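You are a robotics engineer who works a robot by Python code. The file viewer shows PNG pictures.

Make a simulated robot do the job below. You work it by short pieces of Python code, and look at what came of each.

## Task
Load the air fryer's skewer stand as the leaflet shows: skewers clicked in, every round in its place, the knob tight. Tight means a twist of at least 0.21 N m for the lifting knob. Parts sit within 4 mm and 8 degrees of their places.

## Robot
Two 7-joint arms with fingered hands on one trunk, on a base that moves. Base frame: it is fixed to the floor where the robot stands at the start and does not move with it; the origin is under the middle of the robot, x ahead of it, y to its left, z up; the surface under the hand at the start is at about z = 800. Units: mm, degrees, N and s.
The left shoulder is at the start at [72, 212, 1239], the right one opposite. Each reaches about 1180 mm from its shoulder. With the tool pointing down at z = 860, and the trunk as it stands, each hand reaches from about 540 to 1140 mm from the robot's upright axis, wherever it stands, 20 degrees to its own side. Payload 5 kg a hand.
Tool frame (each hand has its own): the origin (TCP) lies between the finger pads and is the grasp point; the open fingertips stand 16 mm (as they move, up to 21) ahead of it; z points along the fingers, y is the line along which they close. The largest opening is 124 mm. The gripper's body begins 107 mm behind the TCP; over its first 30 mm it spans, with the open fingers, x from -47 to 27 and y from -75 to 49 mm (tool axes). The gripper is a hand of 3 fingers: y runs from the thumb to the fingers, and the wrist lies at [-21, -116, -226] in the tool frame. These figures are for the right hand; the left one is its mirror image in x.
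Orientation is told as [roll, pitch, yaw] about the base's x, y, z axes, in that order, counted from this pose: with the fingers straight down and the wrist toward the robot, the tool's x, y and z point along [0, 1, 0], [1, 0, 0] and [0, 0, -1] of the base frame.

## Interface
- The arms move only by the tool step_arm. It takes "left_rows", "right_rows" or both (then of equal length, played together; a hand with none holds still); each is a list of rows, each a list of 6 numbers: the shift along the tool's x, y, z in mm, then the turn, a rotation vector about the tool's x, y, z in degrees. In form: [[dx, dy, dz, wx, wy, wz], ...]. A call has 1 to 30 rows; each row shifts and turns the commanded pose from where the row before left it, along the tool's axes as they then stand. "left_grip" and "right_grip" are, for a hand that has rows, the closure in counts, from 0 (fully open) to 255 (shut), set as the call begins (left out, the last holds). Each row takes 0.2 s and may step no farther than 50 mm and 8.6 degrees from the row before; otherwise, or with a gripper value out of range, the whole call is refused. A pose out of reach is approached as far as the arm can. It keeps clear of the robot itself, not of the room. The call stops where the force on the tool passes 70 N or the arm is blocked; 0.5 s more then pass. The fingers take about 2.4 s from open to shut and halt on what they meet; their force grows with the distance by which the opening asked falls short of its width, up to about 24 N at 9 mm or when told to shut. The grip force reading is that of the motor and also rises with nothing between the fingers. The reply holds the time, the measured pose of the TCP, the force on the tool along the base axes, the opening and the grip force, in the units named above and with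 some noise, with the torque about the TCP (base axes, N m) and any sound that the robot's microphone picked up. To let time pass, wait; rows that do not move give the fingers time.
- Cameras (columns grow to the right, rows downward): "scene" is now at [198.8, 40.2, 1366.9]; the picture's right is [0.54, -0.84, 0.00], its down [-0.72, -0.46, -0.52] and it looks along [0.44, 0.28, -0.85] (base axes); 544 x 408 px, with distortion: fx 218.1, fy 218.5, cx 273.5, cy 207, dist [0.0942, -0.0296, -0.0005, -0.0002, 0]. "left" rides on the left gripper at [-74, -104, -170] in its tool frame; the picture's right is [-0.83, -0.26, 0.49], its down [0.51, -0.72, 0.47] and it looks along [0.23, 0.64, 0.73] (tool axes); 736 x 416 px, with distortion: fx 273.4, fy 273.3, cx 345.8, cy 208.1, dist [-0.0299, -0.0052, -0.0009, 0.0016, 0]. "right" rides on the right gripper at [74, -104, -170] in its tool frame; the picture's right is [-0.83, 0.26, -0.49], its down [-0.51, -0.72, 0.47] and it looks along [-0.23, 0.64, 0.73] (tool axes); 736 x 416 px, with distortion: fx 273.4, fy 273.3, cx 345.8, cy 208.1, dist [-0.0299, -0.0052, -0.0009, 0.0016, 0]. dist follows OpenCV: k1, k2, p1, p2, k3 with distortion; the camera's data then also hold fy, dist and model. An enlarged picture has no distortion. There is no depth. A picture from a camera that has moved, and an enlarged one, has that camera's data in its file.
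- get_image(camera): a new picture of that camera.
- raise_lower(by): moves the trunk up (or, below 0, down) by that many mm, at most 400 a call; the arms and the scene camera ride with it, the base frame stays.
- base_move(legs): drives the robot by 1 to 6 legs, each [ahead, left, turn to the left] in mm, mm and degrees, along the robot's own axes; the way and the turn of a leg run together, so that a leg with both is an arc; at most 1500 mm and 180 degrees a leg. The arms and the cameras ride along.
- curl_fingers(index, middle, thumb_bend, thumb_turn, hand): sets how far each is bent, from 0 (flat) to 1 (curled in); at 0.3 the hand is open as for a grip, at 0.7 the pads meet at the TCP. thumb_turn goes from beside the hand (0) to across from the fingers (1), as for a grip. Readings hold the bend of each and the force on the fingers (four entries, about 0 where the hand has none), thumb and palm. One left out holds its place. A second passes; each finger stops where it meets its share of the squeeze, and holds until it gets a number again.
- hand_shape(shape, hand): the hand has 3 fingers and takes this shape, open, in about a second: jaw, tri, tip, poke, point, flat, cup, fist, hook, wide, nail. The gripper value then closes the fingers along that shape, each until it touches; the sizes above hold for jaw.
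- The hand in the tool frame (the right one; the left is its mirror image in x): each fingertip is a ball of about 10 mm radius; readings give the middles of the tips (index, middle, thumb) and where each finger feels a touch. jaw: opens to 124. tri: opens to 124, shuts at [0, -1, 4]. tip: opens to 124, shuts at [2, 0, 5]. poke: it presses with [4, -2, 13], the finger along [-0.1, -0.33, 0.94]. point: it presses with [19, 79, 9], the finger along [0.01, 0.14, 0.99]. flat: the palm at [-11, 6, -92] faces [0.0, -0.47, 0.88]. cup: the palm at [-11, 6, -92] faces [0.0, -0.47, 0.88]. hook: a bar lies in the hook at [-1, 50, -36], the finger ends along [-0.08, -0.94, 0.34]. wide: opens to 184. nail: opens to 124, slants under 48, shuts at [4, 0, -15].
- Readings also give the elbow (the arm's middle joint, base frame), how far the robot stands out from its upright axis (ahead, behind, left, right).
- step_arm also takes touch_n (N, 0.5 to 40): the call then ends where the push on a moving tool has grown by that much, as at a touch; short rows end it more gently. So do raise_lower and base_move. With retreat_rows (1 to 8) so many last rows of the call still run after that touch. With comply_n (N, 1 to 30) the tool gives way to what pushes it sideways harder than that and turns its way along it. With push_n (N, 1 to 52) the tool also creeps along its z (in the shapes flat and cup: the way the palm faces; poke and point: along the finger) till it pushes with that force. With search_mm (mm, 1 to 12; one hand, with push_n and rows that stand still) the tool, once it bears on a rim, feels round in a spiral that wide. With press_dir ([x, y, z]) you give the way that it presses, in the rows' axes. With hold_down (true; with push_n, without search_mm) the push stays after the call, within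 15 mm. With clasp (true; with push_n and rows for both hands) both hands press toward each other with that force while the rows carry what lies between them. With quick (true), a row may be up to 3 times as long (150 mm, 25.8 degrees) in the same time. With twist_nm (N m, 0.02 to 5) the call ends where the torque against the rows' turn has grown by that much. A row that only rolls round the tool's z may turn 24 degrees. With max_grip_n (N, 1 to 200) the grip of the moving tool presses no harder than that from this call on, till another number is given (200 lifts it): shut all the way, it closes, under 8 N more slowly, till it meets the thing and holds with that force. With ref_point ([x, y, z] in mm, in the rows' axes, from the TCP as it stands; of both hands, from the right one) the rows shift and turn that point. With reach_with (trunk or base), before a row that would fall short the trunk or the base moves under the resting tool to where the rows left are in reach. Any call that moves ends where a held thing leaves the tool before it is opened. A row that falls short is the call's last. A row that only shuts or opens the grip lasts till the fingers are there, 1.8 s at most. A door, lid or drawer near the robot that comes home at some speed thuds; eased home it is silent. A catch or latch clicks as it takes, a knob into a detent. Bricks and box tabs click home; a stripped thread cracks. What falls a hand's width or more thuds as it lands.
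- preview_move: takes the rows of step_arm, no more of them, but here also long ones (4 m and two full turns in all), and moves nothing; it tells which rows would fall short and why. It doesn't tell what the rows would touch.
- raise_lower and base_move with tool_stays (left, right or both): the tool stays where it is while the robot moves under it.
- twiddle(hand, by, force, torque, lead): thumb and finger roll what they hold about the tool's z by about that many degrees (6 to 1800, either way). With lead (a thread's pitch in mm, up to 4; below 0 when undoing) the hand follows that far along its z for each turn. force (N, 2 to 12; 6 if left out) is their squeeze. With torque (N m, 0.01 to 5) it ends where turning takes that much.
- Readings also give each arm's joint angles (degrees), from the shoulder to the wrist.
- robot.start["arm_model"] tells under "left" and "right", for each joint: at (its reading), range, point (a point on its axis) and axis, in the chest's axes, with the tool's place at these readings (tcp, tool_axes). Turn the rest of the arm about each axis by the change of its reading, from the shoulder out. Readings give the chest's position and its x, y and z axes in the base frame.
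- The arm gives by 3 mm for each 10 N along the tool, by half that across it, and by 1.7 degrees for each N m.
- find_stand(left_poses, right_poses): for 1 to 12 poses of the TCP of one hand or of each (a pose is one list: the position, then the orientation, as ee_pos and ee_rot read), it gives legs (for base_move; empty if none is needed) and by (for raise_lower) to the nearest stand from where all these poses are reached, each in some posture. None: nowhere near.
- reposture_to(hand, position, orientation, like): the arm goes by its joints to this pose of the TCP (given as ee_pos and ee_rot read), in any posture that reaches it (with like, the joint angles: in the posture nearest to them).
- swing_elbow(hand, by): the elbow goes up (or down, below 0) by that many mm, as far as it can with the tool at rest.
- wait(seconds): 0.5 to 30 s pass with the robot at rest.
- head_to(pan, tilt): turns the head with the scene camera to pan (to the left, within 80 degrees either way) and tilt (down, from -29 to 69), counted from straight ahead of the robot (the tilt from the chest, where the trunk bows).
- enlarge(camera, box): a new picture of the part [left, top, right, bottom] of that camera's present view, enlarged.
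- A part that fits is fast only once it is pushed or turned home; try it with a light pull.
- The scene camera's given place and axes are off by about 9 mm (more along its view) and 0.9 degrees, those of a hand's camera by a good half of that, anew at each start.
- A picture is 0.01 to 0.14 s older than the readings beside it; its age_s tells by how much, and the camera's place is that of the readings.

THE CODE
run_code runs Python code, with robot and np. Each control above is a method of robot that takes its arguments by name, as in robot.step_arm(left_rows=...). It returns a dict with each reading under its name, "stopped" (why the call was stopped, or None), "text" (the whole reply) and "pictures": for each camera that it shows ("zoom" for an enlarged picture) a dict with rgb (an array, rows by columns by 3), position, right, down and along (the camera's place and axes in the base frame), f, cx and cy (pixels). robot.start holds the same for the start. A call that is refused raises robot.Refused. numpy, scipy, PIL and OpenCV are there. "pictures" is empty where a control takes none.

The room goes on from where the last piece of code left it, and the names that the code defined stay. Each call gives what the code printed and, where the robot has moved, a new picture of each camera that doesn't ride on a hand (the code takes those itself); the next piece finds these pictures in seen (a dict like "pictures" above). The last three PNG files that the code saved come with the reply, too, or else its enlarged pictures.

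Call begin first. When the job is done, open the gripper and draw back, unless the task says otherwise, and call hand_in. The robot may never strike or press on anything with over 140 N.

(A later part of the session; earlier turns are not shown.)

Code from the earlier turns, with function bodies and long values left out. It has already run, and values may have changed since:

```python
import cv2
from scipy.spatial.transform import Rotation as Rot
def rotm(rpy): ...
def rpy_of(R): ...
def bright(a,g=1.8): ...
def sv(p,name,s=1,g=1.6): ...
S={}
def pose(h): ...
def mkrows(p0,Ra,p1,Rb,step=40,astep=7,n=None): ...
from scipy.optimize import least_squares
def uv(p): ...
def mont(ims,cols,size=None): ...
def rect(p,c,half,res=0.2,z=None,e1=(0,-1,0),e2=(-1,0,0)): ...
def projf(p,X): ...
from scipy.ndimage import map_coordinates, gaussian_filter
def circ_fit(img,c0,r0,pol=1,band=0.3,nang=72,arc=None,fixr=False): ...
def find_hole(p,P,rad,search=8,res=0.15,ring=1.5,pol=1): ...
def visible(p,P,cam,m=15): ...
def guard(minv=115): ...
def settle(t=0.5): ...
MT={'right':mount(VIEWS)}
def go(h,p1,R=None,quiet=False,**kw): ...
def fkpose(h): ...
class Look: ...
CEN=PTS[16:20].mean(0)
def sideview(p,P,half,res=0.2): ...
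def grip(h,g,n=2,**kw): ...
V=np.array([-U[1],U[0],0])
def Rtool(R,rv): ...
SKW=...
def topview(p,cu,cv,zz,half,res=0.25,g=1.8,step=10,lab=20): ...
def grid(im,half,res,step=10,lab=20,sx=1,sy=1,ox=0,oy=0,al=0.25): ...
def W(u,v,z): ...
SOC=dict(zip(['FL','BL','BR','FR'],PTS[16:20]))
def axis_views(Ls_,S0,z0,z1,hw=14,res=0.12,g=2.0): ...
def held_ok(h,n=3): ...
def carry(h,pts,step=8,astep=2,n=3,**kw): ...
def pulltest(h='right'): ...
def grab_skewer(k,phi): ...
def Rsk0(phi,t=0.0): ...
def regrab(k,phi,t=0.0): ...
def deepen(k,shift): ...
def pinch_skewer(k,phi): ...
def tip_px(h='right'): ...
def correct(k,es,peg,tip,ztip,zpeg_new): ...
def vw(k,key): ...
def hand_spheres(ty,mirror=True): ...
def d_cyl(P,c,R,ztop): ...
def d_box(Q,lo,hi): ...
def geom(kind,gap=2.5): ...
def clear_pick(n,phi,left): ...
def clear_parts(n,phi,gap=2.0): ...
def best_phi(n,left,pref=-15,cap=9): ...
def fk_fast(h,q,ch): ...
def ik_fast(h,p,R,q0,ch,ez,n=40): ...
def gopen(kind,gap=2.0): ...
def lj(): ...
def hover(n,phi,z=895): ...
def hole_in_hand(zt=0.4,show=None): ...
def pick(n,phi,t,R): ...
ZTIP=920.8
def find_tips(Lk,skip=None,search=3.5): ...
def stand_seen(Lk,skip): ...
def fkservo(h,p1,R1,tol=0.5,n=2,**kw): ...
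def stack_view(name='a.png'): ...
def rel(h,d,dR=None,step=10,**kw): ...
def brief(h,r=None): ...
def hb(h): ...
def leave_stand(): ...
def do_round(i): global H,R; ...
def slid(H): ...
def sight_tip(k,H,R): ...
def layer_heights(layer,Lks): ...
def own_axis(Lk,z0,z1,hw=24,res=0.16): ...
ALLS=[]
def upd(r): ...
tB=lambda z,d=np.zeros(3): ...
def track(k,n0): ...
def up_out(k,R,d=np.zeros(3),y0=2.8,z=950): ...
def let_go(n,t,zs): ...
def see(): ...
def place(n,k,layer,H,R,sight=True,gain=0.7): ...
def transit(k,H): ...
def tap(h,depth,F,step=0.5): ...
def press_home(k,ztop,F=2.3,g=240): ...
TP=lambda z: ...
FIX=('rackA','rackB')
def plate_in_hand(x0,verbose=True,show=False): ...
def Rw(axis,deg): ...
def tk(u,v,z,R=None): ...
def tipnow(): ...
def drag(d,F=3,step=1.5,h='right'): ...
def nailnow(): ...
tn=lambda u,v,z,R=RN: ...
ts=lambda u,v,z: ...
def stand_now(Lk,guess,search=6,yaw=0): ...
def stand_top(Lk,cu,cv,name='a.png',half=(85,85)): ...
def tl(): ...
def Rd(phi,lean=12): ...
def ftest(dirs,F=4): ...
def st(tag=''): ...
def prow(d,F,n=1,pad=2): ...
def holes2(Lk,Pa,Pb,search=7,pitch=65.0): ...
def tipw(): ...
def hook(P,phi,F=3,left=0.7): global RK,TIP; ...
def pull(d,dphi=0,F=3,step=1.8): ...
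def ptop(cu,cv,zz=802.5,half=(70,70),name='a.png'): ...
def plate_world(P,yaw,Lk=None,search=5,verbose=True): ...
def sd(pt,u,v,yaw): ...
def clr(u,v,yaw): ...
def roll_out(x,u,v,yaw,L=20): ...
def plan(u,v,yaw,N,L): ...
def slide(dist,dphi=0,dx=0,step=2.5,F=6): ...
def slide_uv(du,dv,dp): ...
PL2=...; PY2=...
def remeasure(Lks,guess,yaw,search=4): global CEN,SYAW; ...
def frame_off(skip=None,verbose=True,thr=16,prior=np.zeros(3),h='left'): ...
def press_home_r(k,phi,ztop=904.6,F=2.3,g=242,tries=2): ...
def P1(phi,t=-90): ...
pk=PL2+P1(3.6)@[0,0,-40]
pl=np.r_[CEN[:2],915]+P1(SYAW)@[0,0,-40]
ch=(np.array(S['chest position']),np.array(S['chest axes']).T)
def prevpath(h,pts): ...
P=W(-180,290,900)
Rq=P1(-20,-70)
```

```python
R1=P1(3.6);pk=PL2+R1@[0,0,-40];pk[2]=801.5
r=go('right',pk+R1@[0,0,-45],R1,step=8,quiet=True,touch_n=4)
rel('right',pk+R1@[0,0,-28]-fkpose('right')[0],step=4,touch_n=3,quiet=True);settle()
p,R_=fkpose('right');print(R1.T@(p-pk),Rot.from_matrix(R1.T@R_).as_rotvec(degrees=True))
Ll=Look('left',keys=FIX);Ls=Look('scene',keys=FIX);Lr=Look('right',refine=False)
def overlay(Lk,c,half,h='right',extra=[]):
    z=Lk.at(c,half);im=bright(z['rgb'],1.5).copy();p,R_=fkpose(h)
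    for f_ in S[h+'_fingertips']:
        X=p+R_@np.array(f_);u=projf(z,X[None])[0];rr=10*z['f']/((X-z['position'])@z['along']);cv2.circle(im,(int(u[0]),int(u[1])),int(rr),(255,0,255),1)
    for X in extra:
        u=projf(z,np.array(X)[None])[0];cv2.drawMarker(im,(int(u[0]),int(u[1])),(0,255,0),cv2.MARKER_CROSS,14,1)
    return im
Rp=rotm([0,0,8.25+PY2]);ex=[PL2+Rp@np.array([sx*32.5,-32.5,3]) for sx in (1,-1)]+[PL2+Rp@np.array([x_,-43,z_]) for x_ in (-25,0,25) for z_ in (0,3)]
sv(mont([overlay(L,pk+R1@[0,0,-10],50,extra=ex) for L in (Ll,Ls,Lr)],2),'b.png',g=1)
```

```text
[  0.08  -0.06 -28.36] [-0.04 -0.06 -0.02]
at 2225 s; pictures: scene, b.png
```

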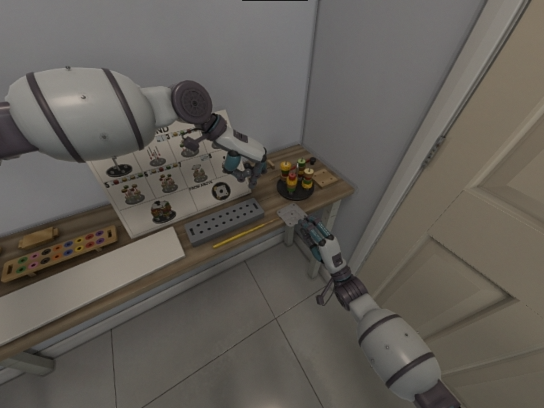

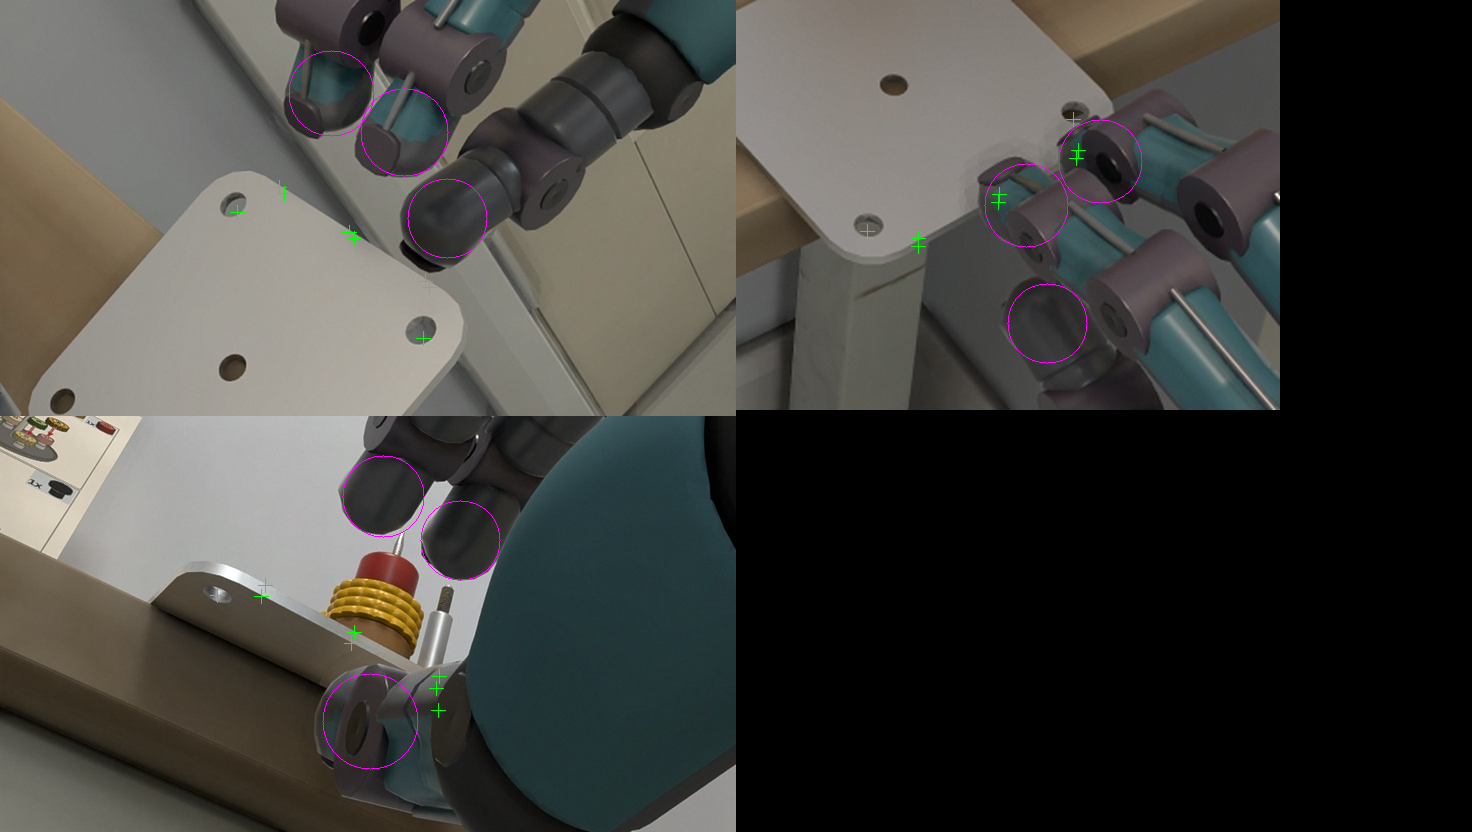

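```python
n0=len(ALLS)
r=rel('right',pk-fkpose('right')[0],step=2.5,touch_n=3,quiet=True);settle();p,R_=fkpose('right');print(R1.T@(p-pk));hb('right')
grip('right',225,max_grip_n=200);grip('right',255,n=5,max_grip_n=15);settle();hb('right');print(S['right_fingertips'],S['last'].get('right_mean force'))
if held_ok('right'):
    rel('right',[0,0,12],step=1.5,quiet=True);settle(1);hb('right');print(S['last'].get('right_mean force'))
Ll=Look('left',keys=FIX);Ls=Look('scene',keys=FIX);Lr=Look('right',refine=False)
c=PL2+[0,0,10]
sv(mont([L.at(c,65)['rgb'] for L in (Ll,Ls,Lr)],2),'b.png',1,1.5);print(ALLS[n0:])
```

```text
[ 0.75 -0.17  1.21]
  w 30.1 ff 0.1 f [0.0, 0.1, 0.0] touch None
  w 0.0 ff 14.6 f [7.4, 6.2, 13.5] touch [[12.7, 0.4, 5.4], [-12.1, 2.2, 3.7], [-0.2, -2.1, 1.9]]
[[12.1, 8.5, 4.7], [-11.3, 8.6, 3.6], [0.1, -9.5, 2.9]] [0.32, -0.16, -0.32]
  w 0.0 ff 15.6 f [6.8, 6.6, 13.9] touch [[12.4, 1.3, 4.0], [-12.2, 1.3, 4.0], [0.0, -1.8, 4.8]]
[0.15, -0.13, -0.8]
[]
at 2234 s; pictures: scene, b.png
```

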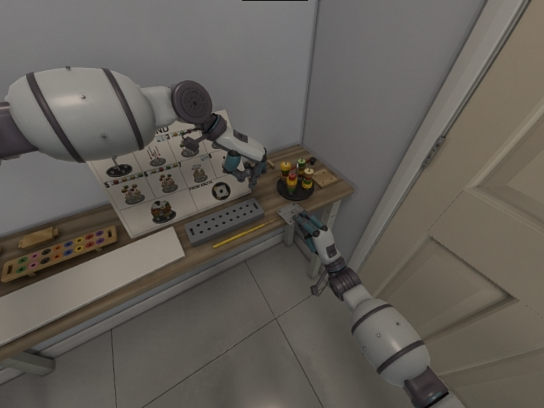

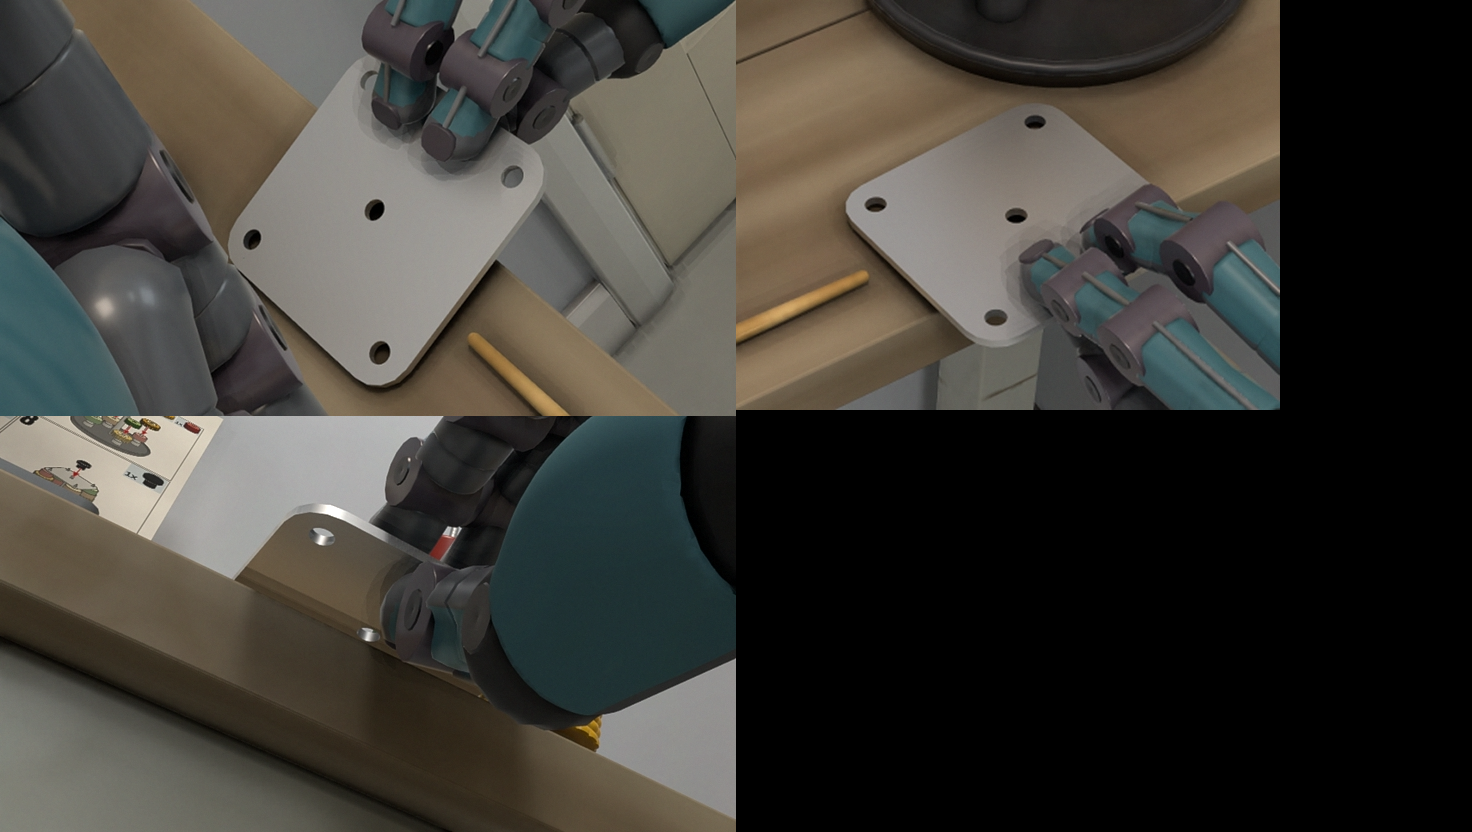

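```python
HQ=np.array([[32.5,-32.5,0],[32.5,32.5,0],[0,0,0],[-32.5,32.5,0],[-32.5,-32.5,0]])  # FL BL C BR FR
def hole_rim(z,P,Rp,half=9):
    res=0.1;e1=-Rp[:,0];e2=-Rp[:,1]
    im=gaussian_filter(rect(z,P,half,res,e1=e1,e2=e2).astype(np.float32),(1.2,1.2,0))
    n_=im.shape[0];yy,xx=np.mgrid[:n_,:n_];rr0=np.hypot(xx-half/res,yy-half/res)*res
    ring=im[(rr0>6)&(rr0<8.5)];ref=np.median(ring,0)
    if np.mean(np.linalg.norm(ring-ref,axis=1)<14)<0.6: return None,0,bright(im,1.4)
    dif=np.minimum(np.linalg.norm(im-ref,axis=2),20).astype(np.float32)
    n=int(4.6/res);yy,xx=np.mgrid[-n:n+1,-n:n+1];rr=np.hypot(xx,yy)*res
    T=np.where(rr<3.5,1.,-1.)*(rr<=4.6);T=(T-T[rr<=4.6].mean()*(rr<=4.6)).astype(np.float32)
    cc=cv2.matchTemplate(dif,T,cv2.TM_CCORR);y_,x_=np.unravel_index(cc.argmax(),cc.shape)
    cp,r_,q,w=circ_fit(dif,(x_+n,y_+n),3.55/res,-1,band=0.2,fixr=True)
    v=bright(im,1.4).copy();cv2.circle(v,(int(cp[0]),int(cp[1])),int(3.55/res),(255,0,255),1)
    if cc.max()/np.abs(T).sum()<3.0: q=0
    return P+e1*(cp[0]*res-half)+e2*(cp[1]*res-half),q,v
def plate6(Lks,P,Rp,use=range(5),verbose=True,its=2):
    Z=[(Lk,i,Lk.at(P+Rp@HQ[i],13)) for Lk in Lks for i in use if visible(Lk.full,P+Rp@HQ[i],Lk.cam,8)];P0,R0=P.copy(),Rp.copy()
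    for it in range(its):
        ob=[];vis=[]
        for Lk,i,z in Z:
            X,q,v=hole_rim(z,P+Rp@HQ[i],Rp);vis.append(v)
            if q>0.45: ob.append((Lk.full['position'],X,i,Lk.cam))
        def f(x):
            R_=Rot.from_rotvec(x[3:],degrees=True).as_matrix()@R0;out=[]
            for cam,X,i,cn in ob:
                u=(X-cam)/np.linalg.norm(X-cam);v=P0+x[:3]+R_@HQ[i]-cam;out+=list((v-(v@u)*u)/(0.1 if cn!='scene' else 0.3))
            return np.r_[out,x[:3]/5,x[3:]/6]
        o=least_squares(f,np.zeros(6),loss='soft_l1',f_scale=1.5);P=P0+o.x[:3];Rp=Rot.from_rotvec(o.x[3:],degrees=True).as_matrix()@R0
    if verbose: print('  plate',uv(P).round(2),'rpy',(np.array(rpy_of(Rp))-[0,0,8.25]).round(2),[(c_[0],i) for _,_,i,c_ in ob],'res %.1f'%np.abs(o.fun[:-6]).max())
    return P,Rp,vis
rel('right',[0,0,10],step=2,quiet=True);settle()
p,R_=fkpose('right');Pg=p+R_@[0,-4,39];Rg=Rtool(rotm([0,0,8.25+3.6]),[7,0,0])
Ll=Look('left',keys=FIX);Ls=Look('scene',keys=FIX);Pp,Rp,vis=plate6([Ll,Ls],Pg,Rg,its=3)
def inhand(P,Rp):
    p,R_=fkpose('right');return R_.T@(P-p),R_.T@Rp
HP,HR=inhand(Pp,Rp);print(HP,Rot.from_matrix(HR).as_rotvec(degrees=True))
settle(5);Ll=Look('left',keys=FIX);Ls=Look('scene',keys=FIX);Pp,Rp,vis=plate6([Ll,Ls],Pp,Rp);hb('right')
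sv(mont(vis,5),'a.png',g=1)
```

```text
plate [ 11.31 295.12  21.49] rpy [-1.13  7.97  3.34] [('l', 1), ('l', 2), ('l', 3), ('s', 0), ('s', 2)] res 1.2
[ 0.29 -4.35 38.16] [98.12 -0.89 -0.77]
  plate [ 11.27 295.21  21.76] rpy [-0.38  7.56  3.41] [('l', 3), ('s', 1), ('s', 2)] res 0.0
  w 0.0 ff 14.4 f [6.5, 6.2, 13.2] touch [[11.6, 0.6, 4.1], [-11.5, 1.2, 4.0], [0.0, -2.5, 4.3]]
at 2241 s; pictures: scene, a.png
```

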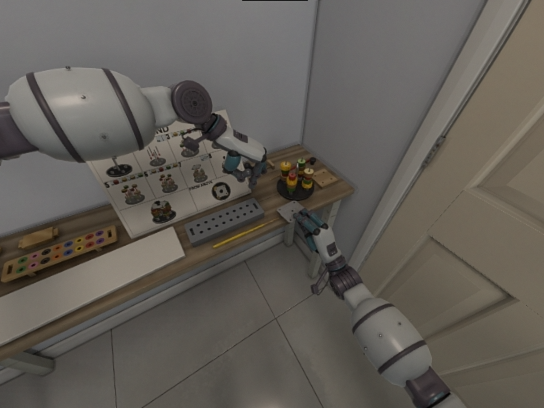

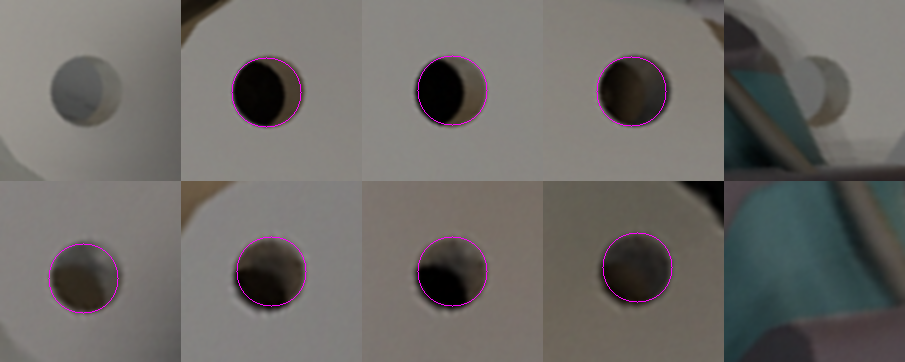

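```python
def hole_rim(z,P,Rp,half=9):
    res=0.1;e1=-Rp[:,0];e2=-Rp[:,1]
    im=gaussian_filter(rect(z,P,half,res,e1=e1,e2=e2).astype(np.float32),(1.2,1.2,0))
    n_=im.shape[0];yy,xx=np.mgrid[:n_,:n_];rr0=np.hypot(xx-half/res,yy-half/res)*res
    m=(rr0>5.5)&(rr0<8.5);A=np.c_[np.ones(m.sum()),xx[m],yy[m]];ring=im[m];ok=np.linalg.norm(ring-np.median(ring,0),axis=1)<25
    if ok.mean()<0.6: return None,0,bright(im,1.4)
    co=np.linalg.lstsq(A[ok],ring[ok],rcond=None)[0];ref=co[0]+xx[...,None]*co[1]+yy[...,None]*co[2]
    dif=np.minimum(np.linalg.norm(im-ref,axis=2),18).astype(np.float32)
    n=int(4.6/res);yy,xx=np.mgrid[-n:n+1,-n:n+1];rr=np.hypot(xx,yy)*res
    T=np.where(rr<3.6,1.,-1.)*(rr<=4.6);T=(T-T[rr<=4.6].mean()*(rr<=4.6)).astype(np.float32)
    cc=cv2.matchTemplate(dif,T,cv2.TM_CCORR);y_,x_=np.unravel_index(cc.argmax(),cc.shape)
    cp,r_,q,w=circ_fit(dif,(x_+n,y_+n),3.65/res,-1,band=0.2)
    v=bright(im,1.4).copy();cv2.circle(v,(int(round(cp[0])),int(round(cp[1]))),int(r_),(255,0,255),1)
    if cc.max()/np.abs(T).sum()<2.5 or not 3.35<r_*res<4.0: q=0
    return P+e1*(cp[0]*res-half)+e2*(cp[1]*res-half),q,v
RO=Rtool(rotm([0,0,8.25-35]),[14,0,0]);camw=np.r_[CEN[:2],1175]+V*12
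PO=camw-RO@MT['left'][0];print(uv(PO))
r=go('left',W(90,380,1010),rotm([0,0,8.25-60]),step=15,astep=6,quiet=True)
r=go('left',PO,RO,step=12,astep=5,quiet=True);settle(1);lj();print(uv(S['left_elbow']))
Ll=Look('left',keys=FIX,verbose=True)
sv(mont([Ll.full['rgb'],Ll.at(np.r_[CEN[:2],921],50)['rgb']],2),'b.png',1,1.4)
T=find_tips(Ll);print({m:((T[m][0]-np.r_[SOC[m][:2],ZTIP])[:2].round(2).tolist(),round(float(T[m][1]))) for m in T});hb('right')
```

```text
[212.42 245.69 186.66]
  joints [122.4, 9.8, -101.5, 57.8, 84.8, -66.0, 41.5] elbow [  9. 706. 473.]
[  9.5  705.94 473.4 ]
left no landmarks
{'FL': ([0.46, -0.18], 56), 'BL': ([-0.02, -0.26], 36), 'BR': ([-0.18, 0.14], 33), 'FR': ([0.22, 0.3], 28)}
  w 0.0 ff 14.9 f [6.6, 5.8, 12.9] touch [[11.7, 0.9, 3.7], [-12.8, 1.2, 3.5], [-0.6, -1.7, 3.9]]
at 2248 s; pictures: scene, b.png
```

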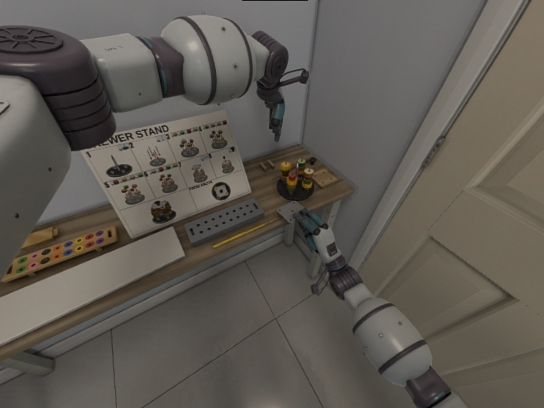

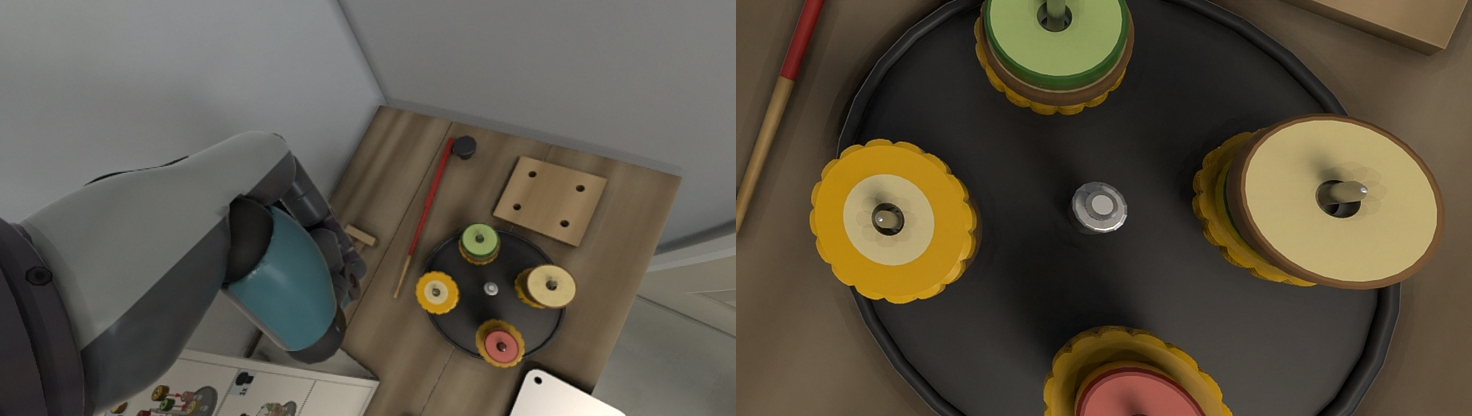

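```python
REFP=(Ll.pos.copy(),Ll.Rc.copy())
def LookL():
    Lk=Look('left',refine=False);Lk.pos,Lk.Rc=REFP[0].copy(),REFP[1].copy();Lk.full=Lk.fix(Lk.raw);return Lk
def block_holes(Lk):
    return np.array([find_hole(Lk.at(P,14),P,3.6,6)[0] for P in BH])
BH=[np.r_[SKW[k][:2],816.5] for k in SKW]
Lk=LookL();BH=list(block_holes(Lk));BH0=block_holes(Lk);print([uv(b).round(1) for b in BH0])
TIP0={k:T[k][0] for k in T}
z=Lk.at(np.r_[CEN[:2],922.6],12);im=gaussian_filter(rect(z,np.r_[CEN[:2],922.6],8,0.05).astype(np.float32),(2,2,0));cp,r_,q,w=circ_fit(im,(160,160),2/0.05,0,band=0.25)
STUD=np.r_[CEN[:2],922.6]+[-(cp[1]*0.05-8),-(cp[0]*0.05-8),0];print('stud',STUD[:2]-CEN[:2],r_*0.05,q,'tips mean',np.mean(list(TIP0.values()),0)[:2]-CEN[:2])
RT=rotm([0,0,8.25+SYAW+0.0])
def hand_for(P,Rp):
    Rh=Rp@HR.T;return P-Rh@HP,Rh
HP,HR=np.array([0.29,-4.3,38.15]),Rot.from_rotvec([97.9,-0.7,-0.6],degrees=True).as_matrix()
n0=len(ALLS)
p1,Rh=hand_for(W(15,293,860),rotm([0,0,8.25+2]));assert carry('right',[(p1,Rh)],step=6,astep=1.5)
p1,Rh=hand_for(W(20,285,950),rotm([0,0,8.25-2]));assert carry('right',[(p1,Rh)],step=9,astep=1.5);hb('right')
p1,Rh=hand_for(np.r_[CEN[:2],952]+RT@[0,-45,0],RT);assert carry('right',[(p1,Rh)],step=8,astep=1.5);settle();hb('right');print(uv(S['right_elbow']),S['right_joint angles'])
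Lk=LookL();print((block_holes(Lk)-BH0).round(2)[:,:2].ravel())
Ls=Look('scene',keys=FIX);p,R_=fkpose('right');Pp,Rp,vis=plate6([Lk,Ls],p+R_@HP,R_@HR,its=3);print(inhand(Pp,Rp)[0],Rot.from_matrix(inhand(Pp,Rp)[1]).as_rotvec(degrees=True))
sv(mont(vis,5),'a.png',g=1);Lr=Look('right',refine=False);sv(mont([Lk.full['rgb'],Lr.full['rgb']],2),'b.png',1,1.4)
```

```text
[array([131.9, 102.3,  18. ]), array([131.9,  57.8,  18. ]), array([ 82.4, 102.3,  18. ]), array([82.5, 57.8, 18. ])]
stud [ 0.31 -0.1 ] 1.9635397580626393 1.0 tips mean [0.12 0.  ]
  w 0.0 ff 15.0 f [6.2, 5.6, 12.2] touch [[12.0, 0.0, 3.8], [-12.6, 0.3, 3.0], [-0.1, -3.7, 3.9]]
  w 0.0 ff 15.2 f [6.2, 6.4, 13.0] touch [[11.8, 0.8, 4.1], [-13.2, 0.6, 3.6], [-0.1, -3.3, 3.9]]
[-592.35  363.66  -21.  ] [32.3, 12.5, -9.7, 95.6, 10.6, 36.7, 5.7]
[ 0.   -0.04  0.01 -0.05  0.   -0.04  0.01 -0.05]
  plate [ 75.87 213.87 153.23] rpy [ -0.04  -0.38 -11.59] [('l', 1), ('l', 2), ('l', 3), ('l', 4), ('s', 0), ('s', 1), ('s', 2), ('s', 3)] res 1.2
[-0.86 -3.97 38.34] [97.62 -1.52 -0.81]
at 2255 s; pictures: scene, a.png, b.png
```

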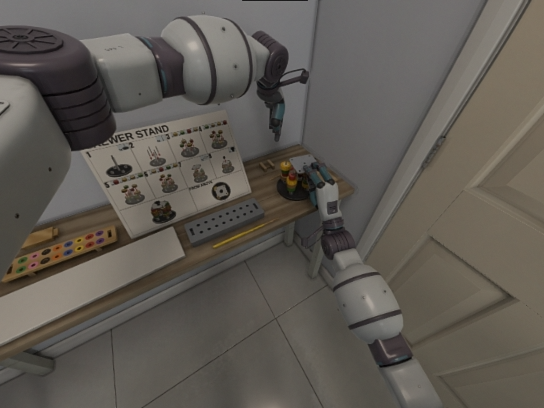

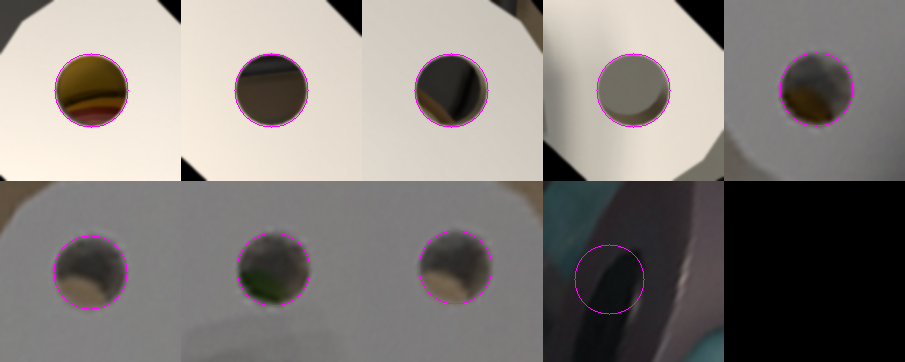

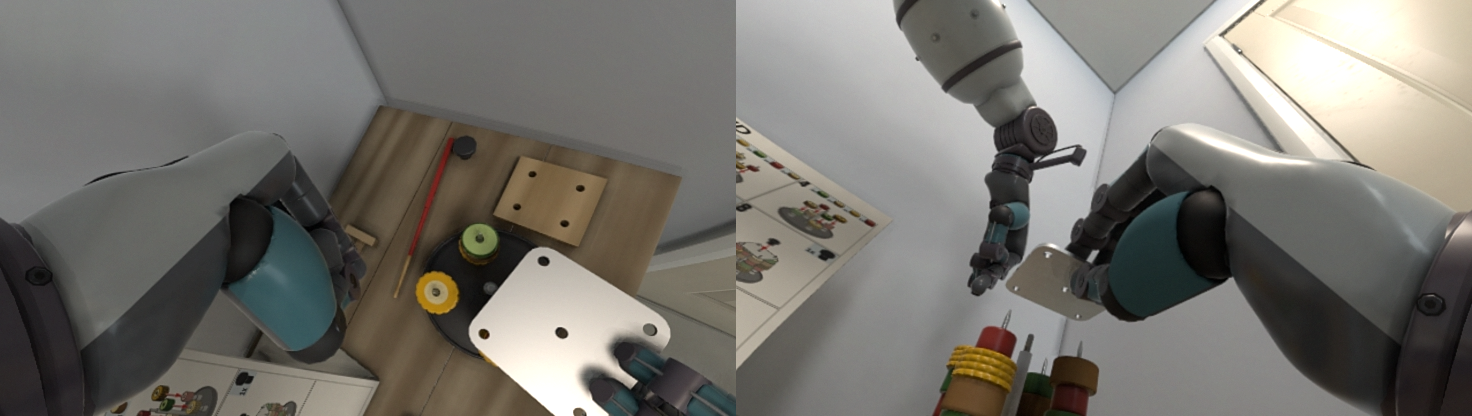

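```python
HP,HR=inhand(Pp,Rp)
KO=['FL','BL',None,'BR','FR']
o=least_squares(lambda x:np.ravel([(np.r_[x[:2],0]+rotm([0,0,8.25+x[2]])@HQ[i]-(TIP0[k] if k else STUD))[:2]*(1 if k else 2.5) for i,k in enumerate(KO)]),np.r_[CEN[:2],SYAW]);TG=o.x.copy();print(TG[:2]-CEN[:2],TG[2],o.fun.round(2))
RT=rotm([0,0,8.25+TG[2]])
def plook(show=False):
    global Pp,Rp,vis,Lk
    settle();Lk=LookL();Ls=Look('scene',keys=FIX);p,R_=fkpose('right');Pp,Rp,vis=plate6([Lk,Ls],p+R_@HP,R_@HR,verbose=False)
    e=np.r_[TG[:2]-Pp[:2]];rv=Rot.from_matrix(RT@Rp.T).as_rotvec(degrees=True);F=S['last'].get('right_mean force')
    print('  top z %.1f'%Pp[2],'err',e.round(2),'rot',rv.round(2),'F',F,'cam',(block_holes(Lk)-BH0)[:,:2].mean(0).round(2),[a[1][7:] for a in ALLS[n0:]]);return e,rv
def pmove(d,rv,step=1.5,**kw):
    p0,Ra=pose('right');dR=Rot.from_rotvec(rv,degrees=True).as_matrix();c=Ra@HP
    return rel('right',np.array(d)+c-dR@c,rv,step=step,quiet=True,**kw)
p1,Rh=hand_for(np.r_[TG[:2],950],RT);r=rel('right',p1-fkpose('right')[0],Rot.from_matrix(Rh@fkpose('right')[1].T).as_rotvec(degrees=True),step=5,touch_n=3,quiet=True)
r=rel('right',[0,0,-5],step=1.5,touch_n=2.5,quiet=True)
for zt in (938.5,932.5,927.8):
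    e,rv=plook();rv=np.where(np.abs(rv)>0.25,rv*0.8,0)
    r=pmove(np.r_[e*0.8,zt-Pp[2]],rv,touch_n=2.5)
    if r['stopped']: break
e,rv=plook()
Lr=Look('right',refine=False)
sv(mont([Lk.at(np.r_[CEN[:2],925],62)['rgb'],Lr.at(np.r_[CEN[:2],910],55)['rgb']],2),'b.png',1,1.3);sv(mont(vis[:5],5),'a.png',g=1)
```

```text
[ 0.24 -0.06] -11.012927045163405 [-0.09  0.16  0.29  0.07 -0.18  0.1   0.28 -0.25 -0.02 -0.23]
  top z 943.9 err [ 0.5  -1.26] rot [ 1.16  0.02 -0.82] F [0.04, -0.31, -0.56] cam [-0.01 -0.08] []
  top z 938.7 err [-0.07 -0.69] rot [ 0.26  0.34 -0.32] F [0.21, 0.17, -0.45] cam [-0.04 -0.16] []
  top z 932.2 err [-0.08  0.69] rot [ 0.01 -0.12 -0.33] F [0.21, 0.1, -0.42] cam [ 0.01 -0.07] []
  top z 927.8 err [-0.27 -0.17] rot [ 0.03 -0.16  0.17] F [0.15, -0.31, -0.6] cam [ 0.02 -0.08] []
at 2265 s; pictures: scene, b.png, a.png
```

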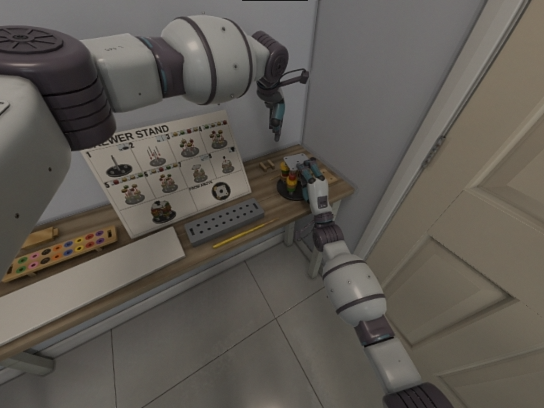

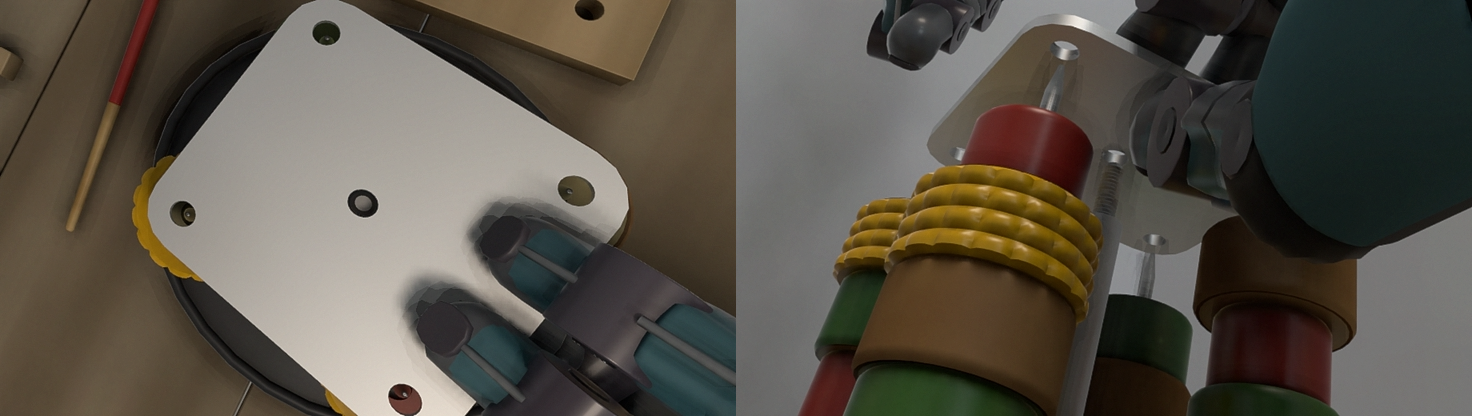

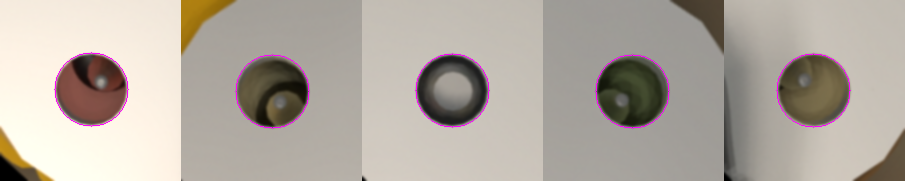

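```python
for zt in (922.5,917.5):
    r=pmove(np.r_[np.where(np.abs(e)>0.3,e*0.7,0),zt-Pp[2]],np.zeros(3),step=0.7,touch_n=2)
    e,rv=plook()
    if r['stopped'] or np.abs(rv[:2]).max()>2: break
Lr=Look('right',refine=False);hb('right')
sv(mont([Lk.at(np.r_[CEN[:2],920],62)['rgb'],Lr.at(np.r_[CEN[:2],900]+RT@[0,-40,0],45)['rgb']],2),'b.png',1,1.5);sv(mont(vis[:5],5),'a.png',g=1)
```

```text
top z 922.1 err [ 0.69 -0.66] rot [ 0.23 -0.08  0.32] F [0.39, 0.2, -0.6] cam [-0.   -0.07] []
  top z 917.9 err [-0.59 -0.07] rot [-0.13 -0.03  0.31] F [0.08, 0.08, -0.81] cam [ 0.03 -0.04] []
  w 0.1 ff 14.6 f [6.7, 5.9, 13.1] touch [[13.5, 0.2, 4.1], [-12.7, 0.7, 2.9], [0.8, -3.3, 4.1]]
at 2269 s; pictures: scene, b.png, a.png
```

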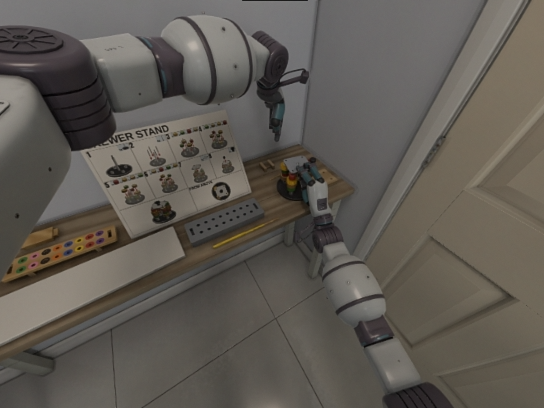

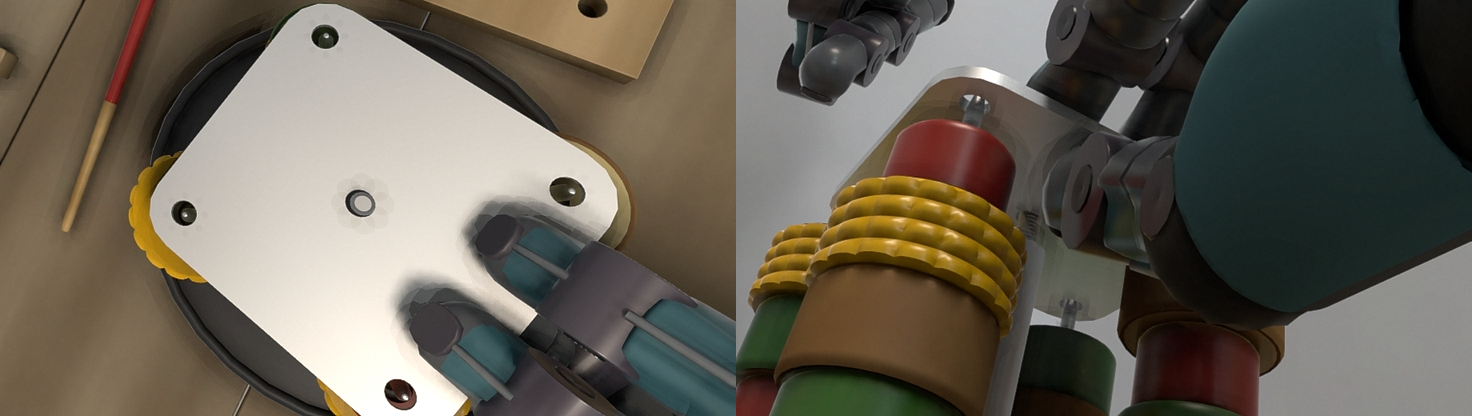

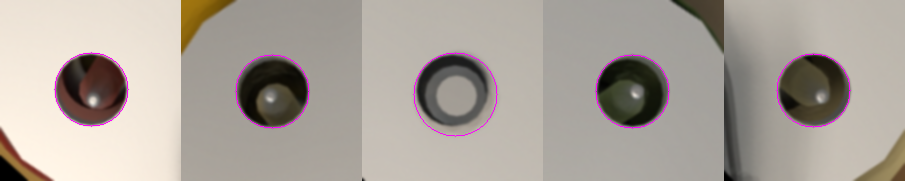

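```python
for zt in (913.5,909.8):
    r=pmove(np.r_[np.where(np.abs(e)>0.3,e*0.45,0),zt-Pp[2]],np.zeros(3),step=0.7,touch_n=2)
    e,rv=plook()
    if r['stopped'] or np.abs(rv[:2]).max()>2: break
Lr=Look('right',refine=False);hb('right')
sv(mont([Lk.at(np.r_[CEN[:2],915],62)['rgb'],Lr.at(np.r_[CEN[:2],895]+RT@[0,-40,0],45)['rgb']],2),'b.png',1,1.5);sv(mont(vis[:5],5),'a.png',g=1)
```

```text
top z 913.0 err [-0.46  0.1 ] rot [-0.15 -0.26  0.31] F [-0.08, -0.32, -0.52] cam [ 0.03 -0.06] []
  top z 911.3 err [0.18 0.03] rot [-0.81  0.43  0.86] F [-0.08, 0.21, -0.69] cam [ 0.04 -0.04] []
  w 0.1 ff 14.7 f [7.2, 5.3, 13.0] touch [[11.7, 0.2, 4.0], [-14.2, 1.2, 3.3], [0.2, -3.0, 4.6]]
at 2273 s; pictures: scene, b.png, a.png
```

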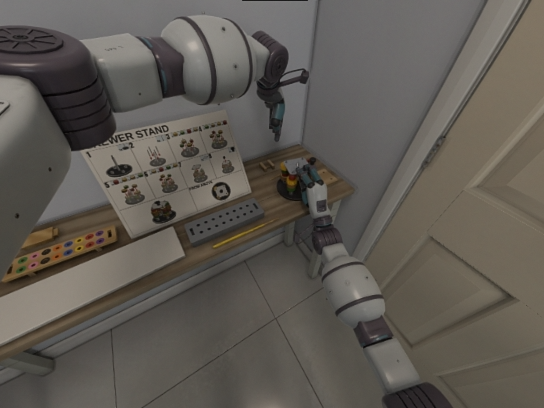

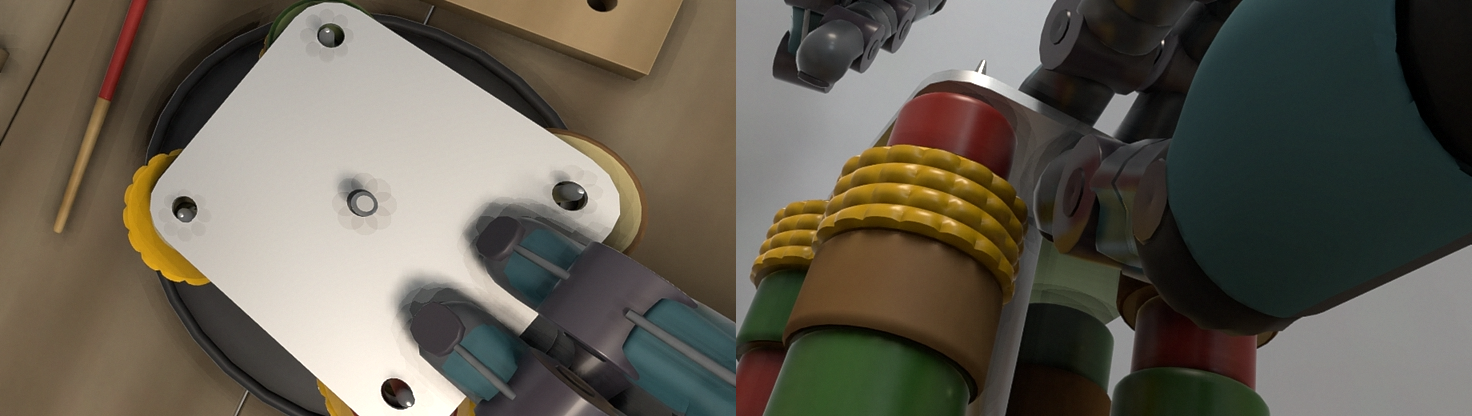

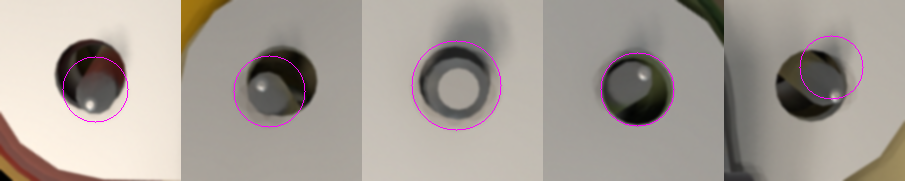

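```python
grip('right',226,max_grip_n=200);settle();hb('right');print(ALLS[n0:])
r=rel('right',RT@[0,-14,0],step=1.5,touch_n=2.5,quiet=True);r=rel('right',RT@[0,-50,0],step=5,touch_n=3,quiet=True);settle();print(ALLS[n0:])
Lk=LookL();Lr=Look('right',refine=False);Ls=Look('scene',keys=FIX)
sv(mont([Lk.at(np.r_[CEN[:2],910],70)['rgb'],Lr.at(np.r_[CEN[:2],895],65)['rgb'],Ls.at(np.r_[CEN[:2],880],85)['rgb']],2),'b.png',1,1.4)
```

```text
w 13.7 ff 0.1 f [0.1, 0.0, 0.1] touch None
[]
[]
at 2280 s; pictures: scene, b.png
```

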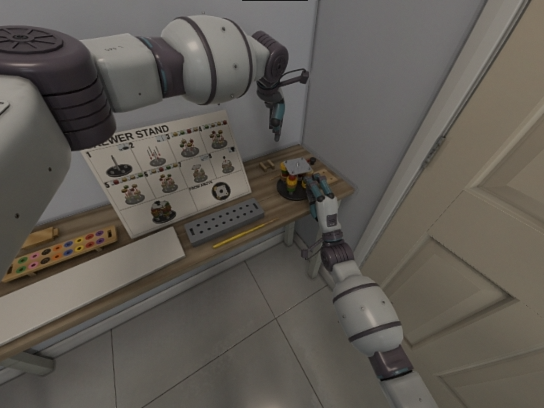

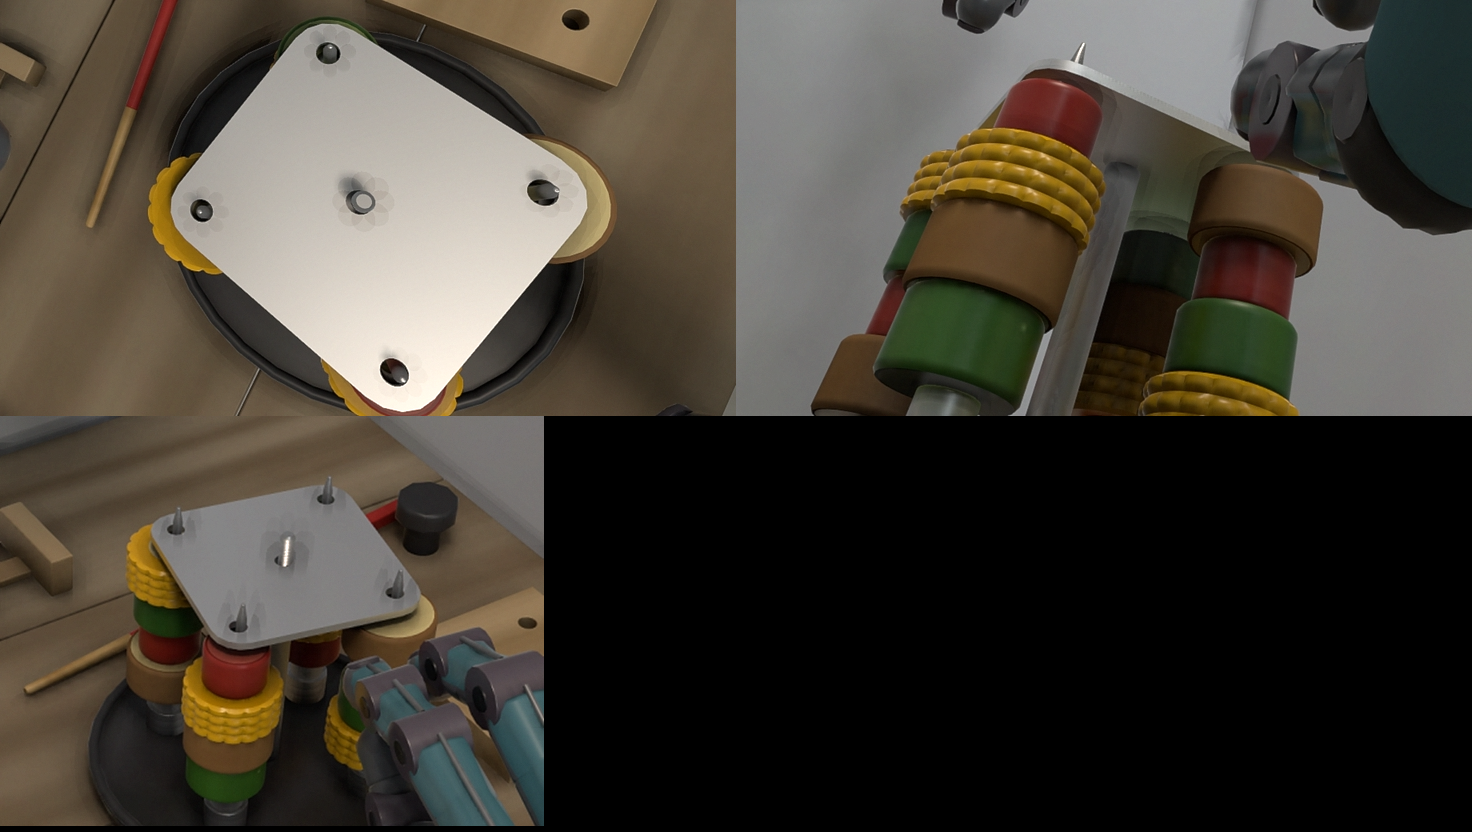

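```python
r=go('right',W(-60,225,925),P1(-14,-92),step=10,quiet=True)
r=go('right',W(-70,215,948),P1(-16,-70),step=10,astep=3,quiet=True);settle();print(S['right_joint angles'],uv(S['right_elbow']))
Lr=Look('right',refine=False);print(uv(Lr.full['position']))
z=Lr.at(np.r_[CEN[:2],905],62);im,e1=sideview(z,np.r_[CEN[:2],900],(70,32),0.11);sv(grid(bright(im,1.5),(70,32),0.11,step=5,lab=10,sy=-1,oy=900,al=0.15),'a.png',g=1)
ims,es=axis_views([Lr],CEN,902,928,hw=12,res=0.04,g=1.5);sv(ims[0],'b.png',g=1)
```

```text
[16.9, 16.1, -0.3, 124.0, 13.2, -5.4, 4.0] [-718.93  385.45  -18.3 ]
[-233.61  339.33  111.27]
e1 [[-0.21 -0.98  0.  ]]
at 2285 s; pictures: scene, a.png, b.png
```

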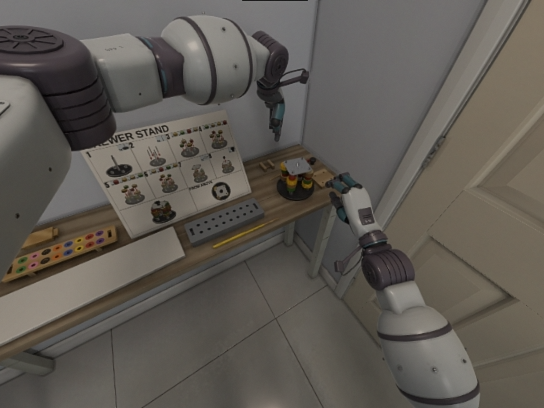

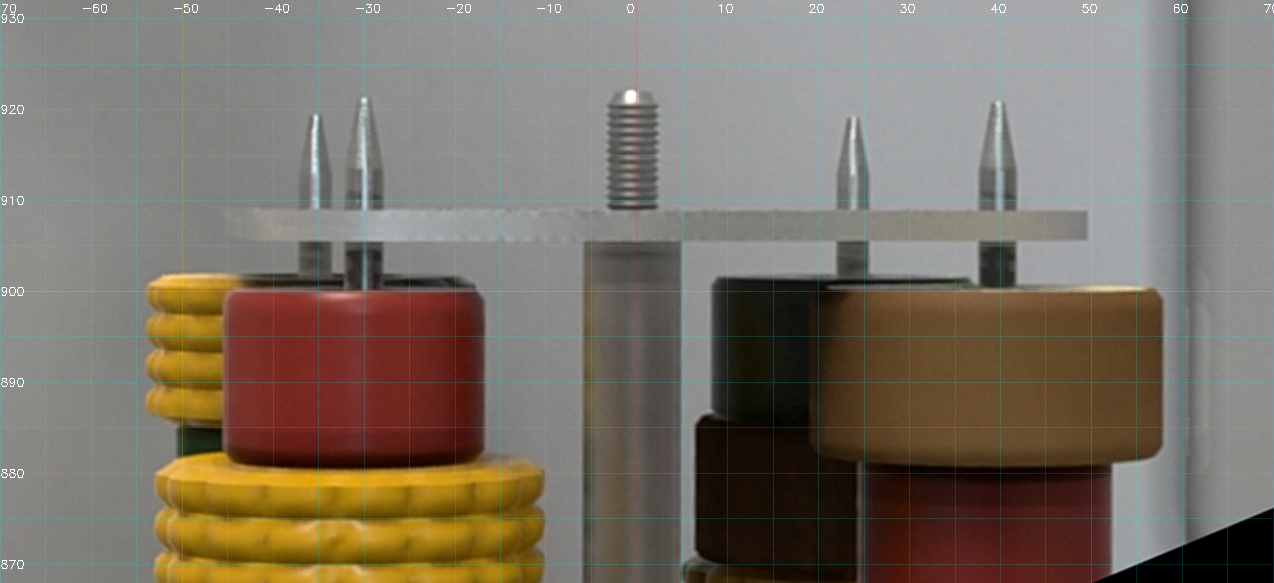

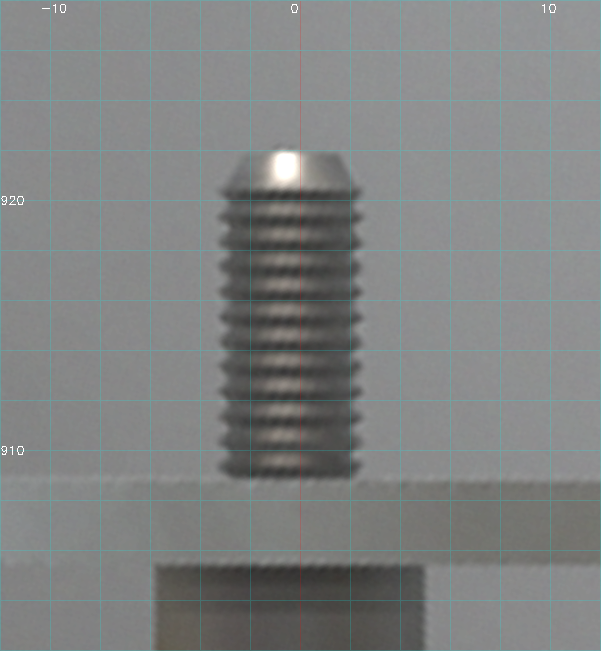

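```python
r=go('right',W(-70,215,1000),P1(-16,-40),step=12,astep=5,quiet=True);print(S['right_joint angles'])
r=go('right',W(0,150,1020),P1(-20,-10),step=15,astep=5,quiet=True);guard(150);print(S['right_joint angles'],uv(S['right_elbow']))
Lk=LookL();print((block_holes(Lk)-BH0)[:,:2].mean(0).round(2));Ls=Look('scene',keys=FIX)
KN=W(218,48,826);zs=[L.at(KN,30) for L in (Lk,Ls)]
sv(np.hstack([topview(z,218,48,826,(30,30),0.1,g=2.5,step=5,lab=10) for z in zs]),'a.png',g=1)
ims,es=axis_views([Lk,Ls],KN,795,835,hw=25,res=0.1,g=2.5);sv(mont(ims,2),'b.png',g=1)
```

```text
[32.7, 20.8, -0.2, 135.4, 17.0, -60.6, 9.9]
[61.8, 23.3, -8.1, 114.3, 25.0, -96.6, 12.8] [-445.64  197.69   95.3 ]
[-0.35 -0.34]
e1 [[-0.81 -0.59  0.  ]
 [-0.57 -0.82  0.  ]]
at 2289 s; pictures: scene, a.png, b.png
```

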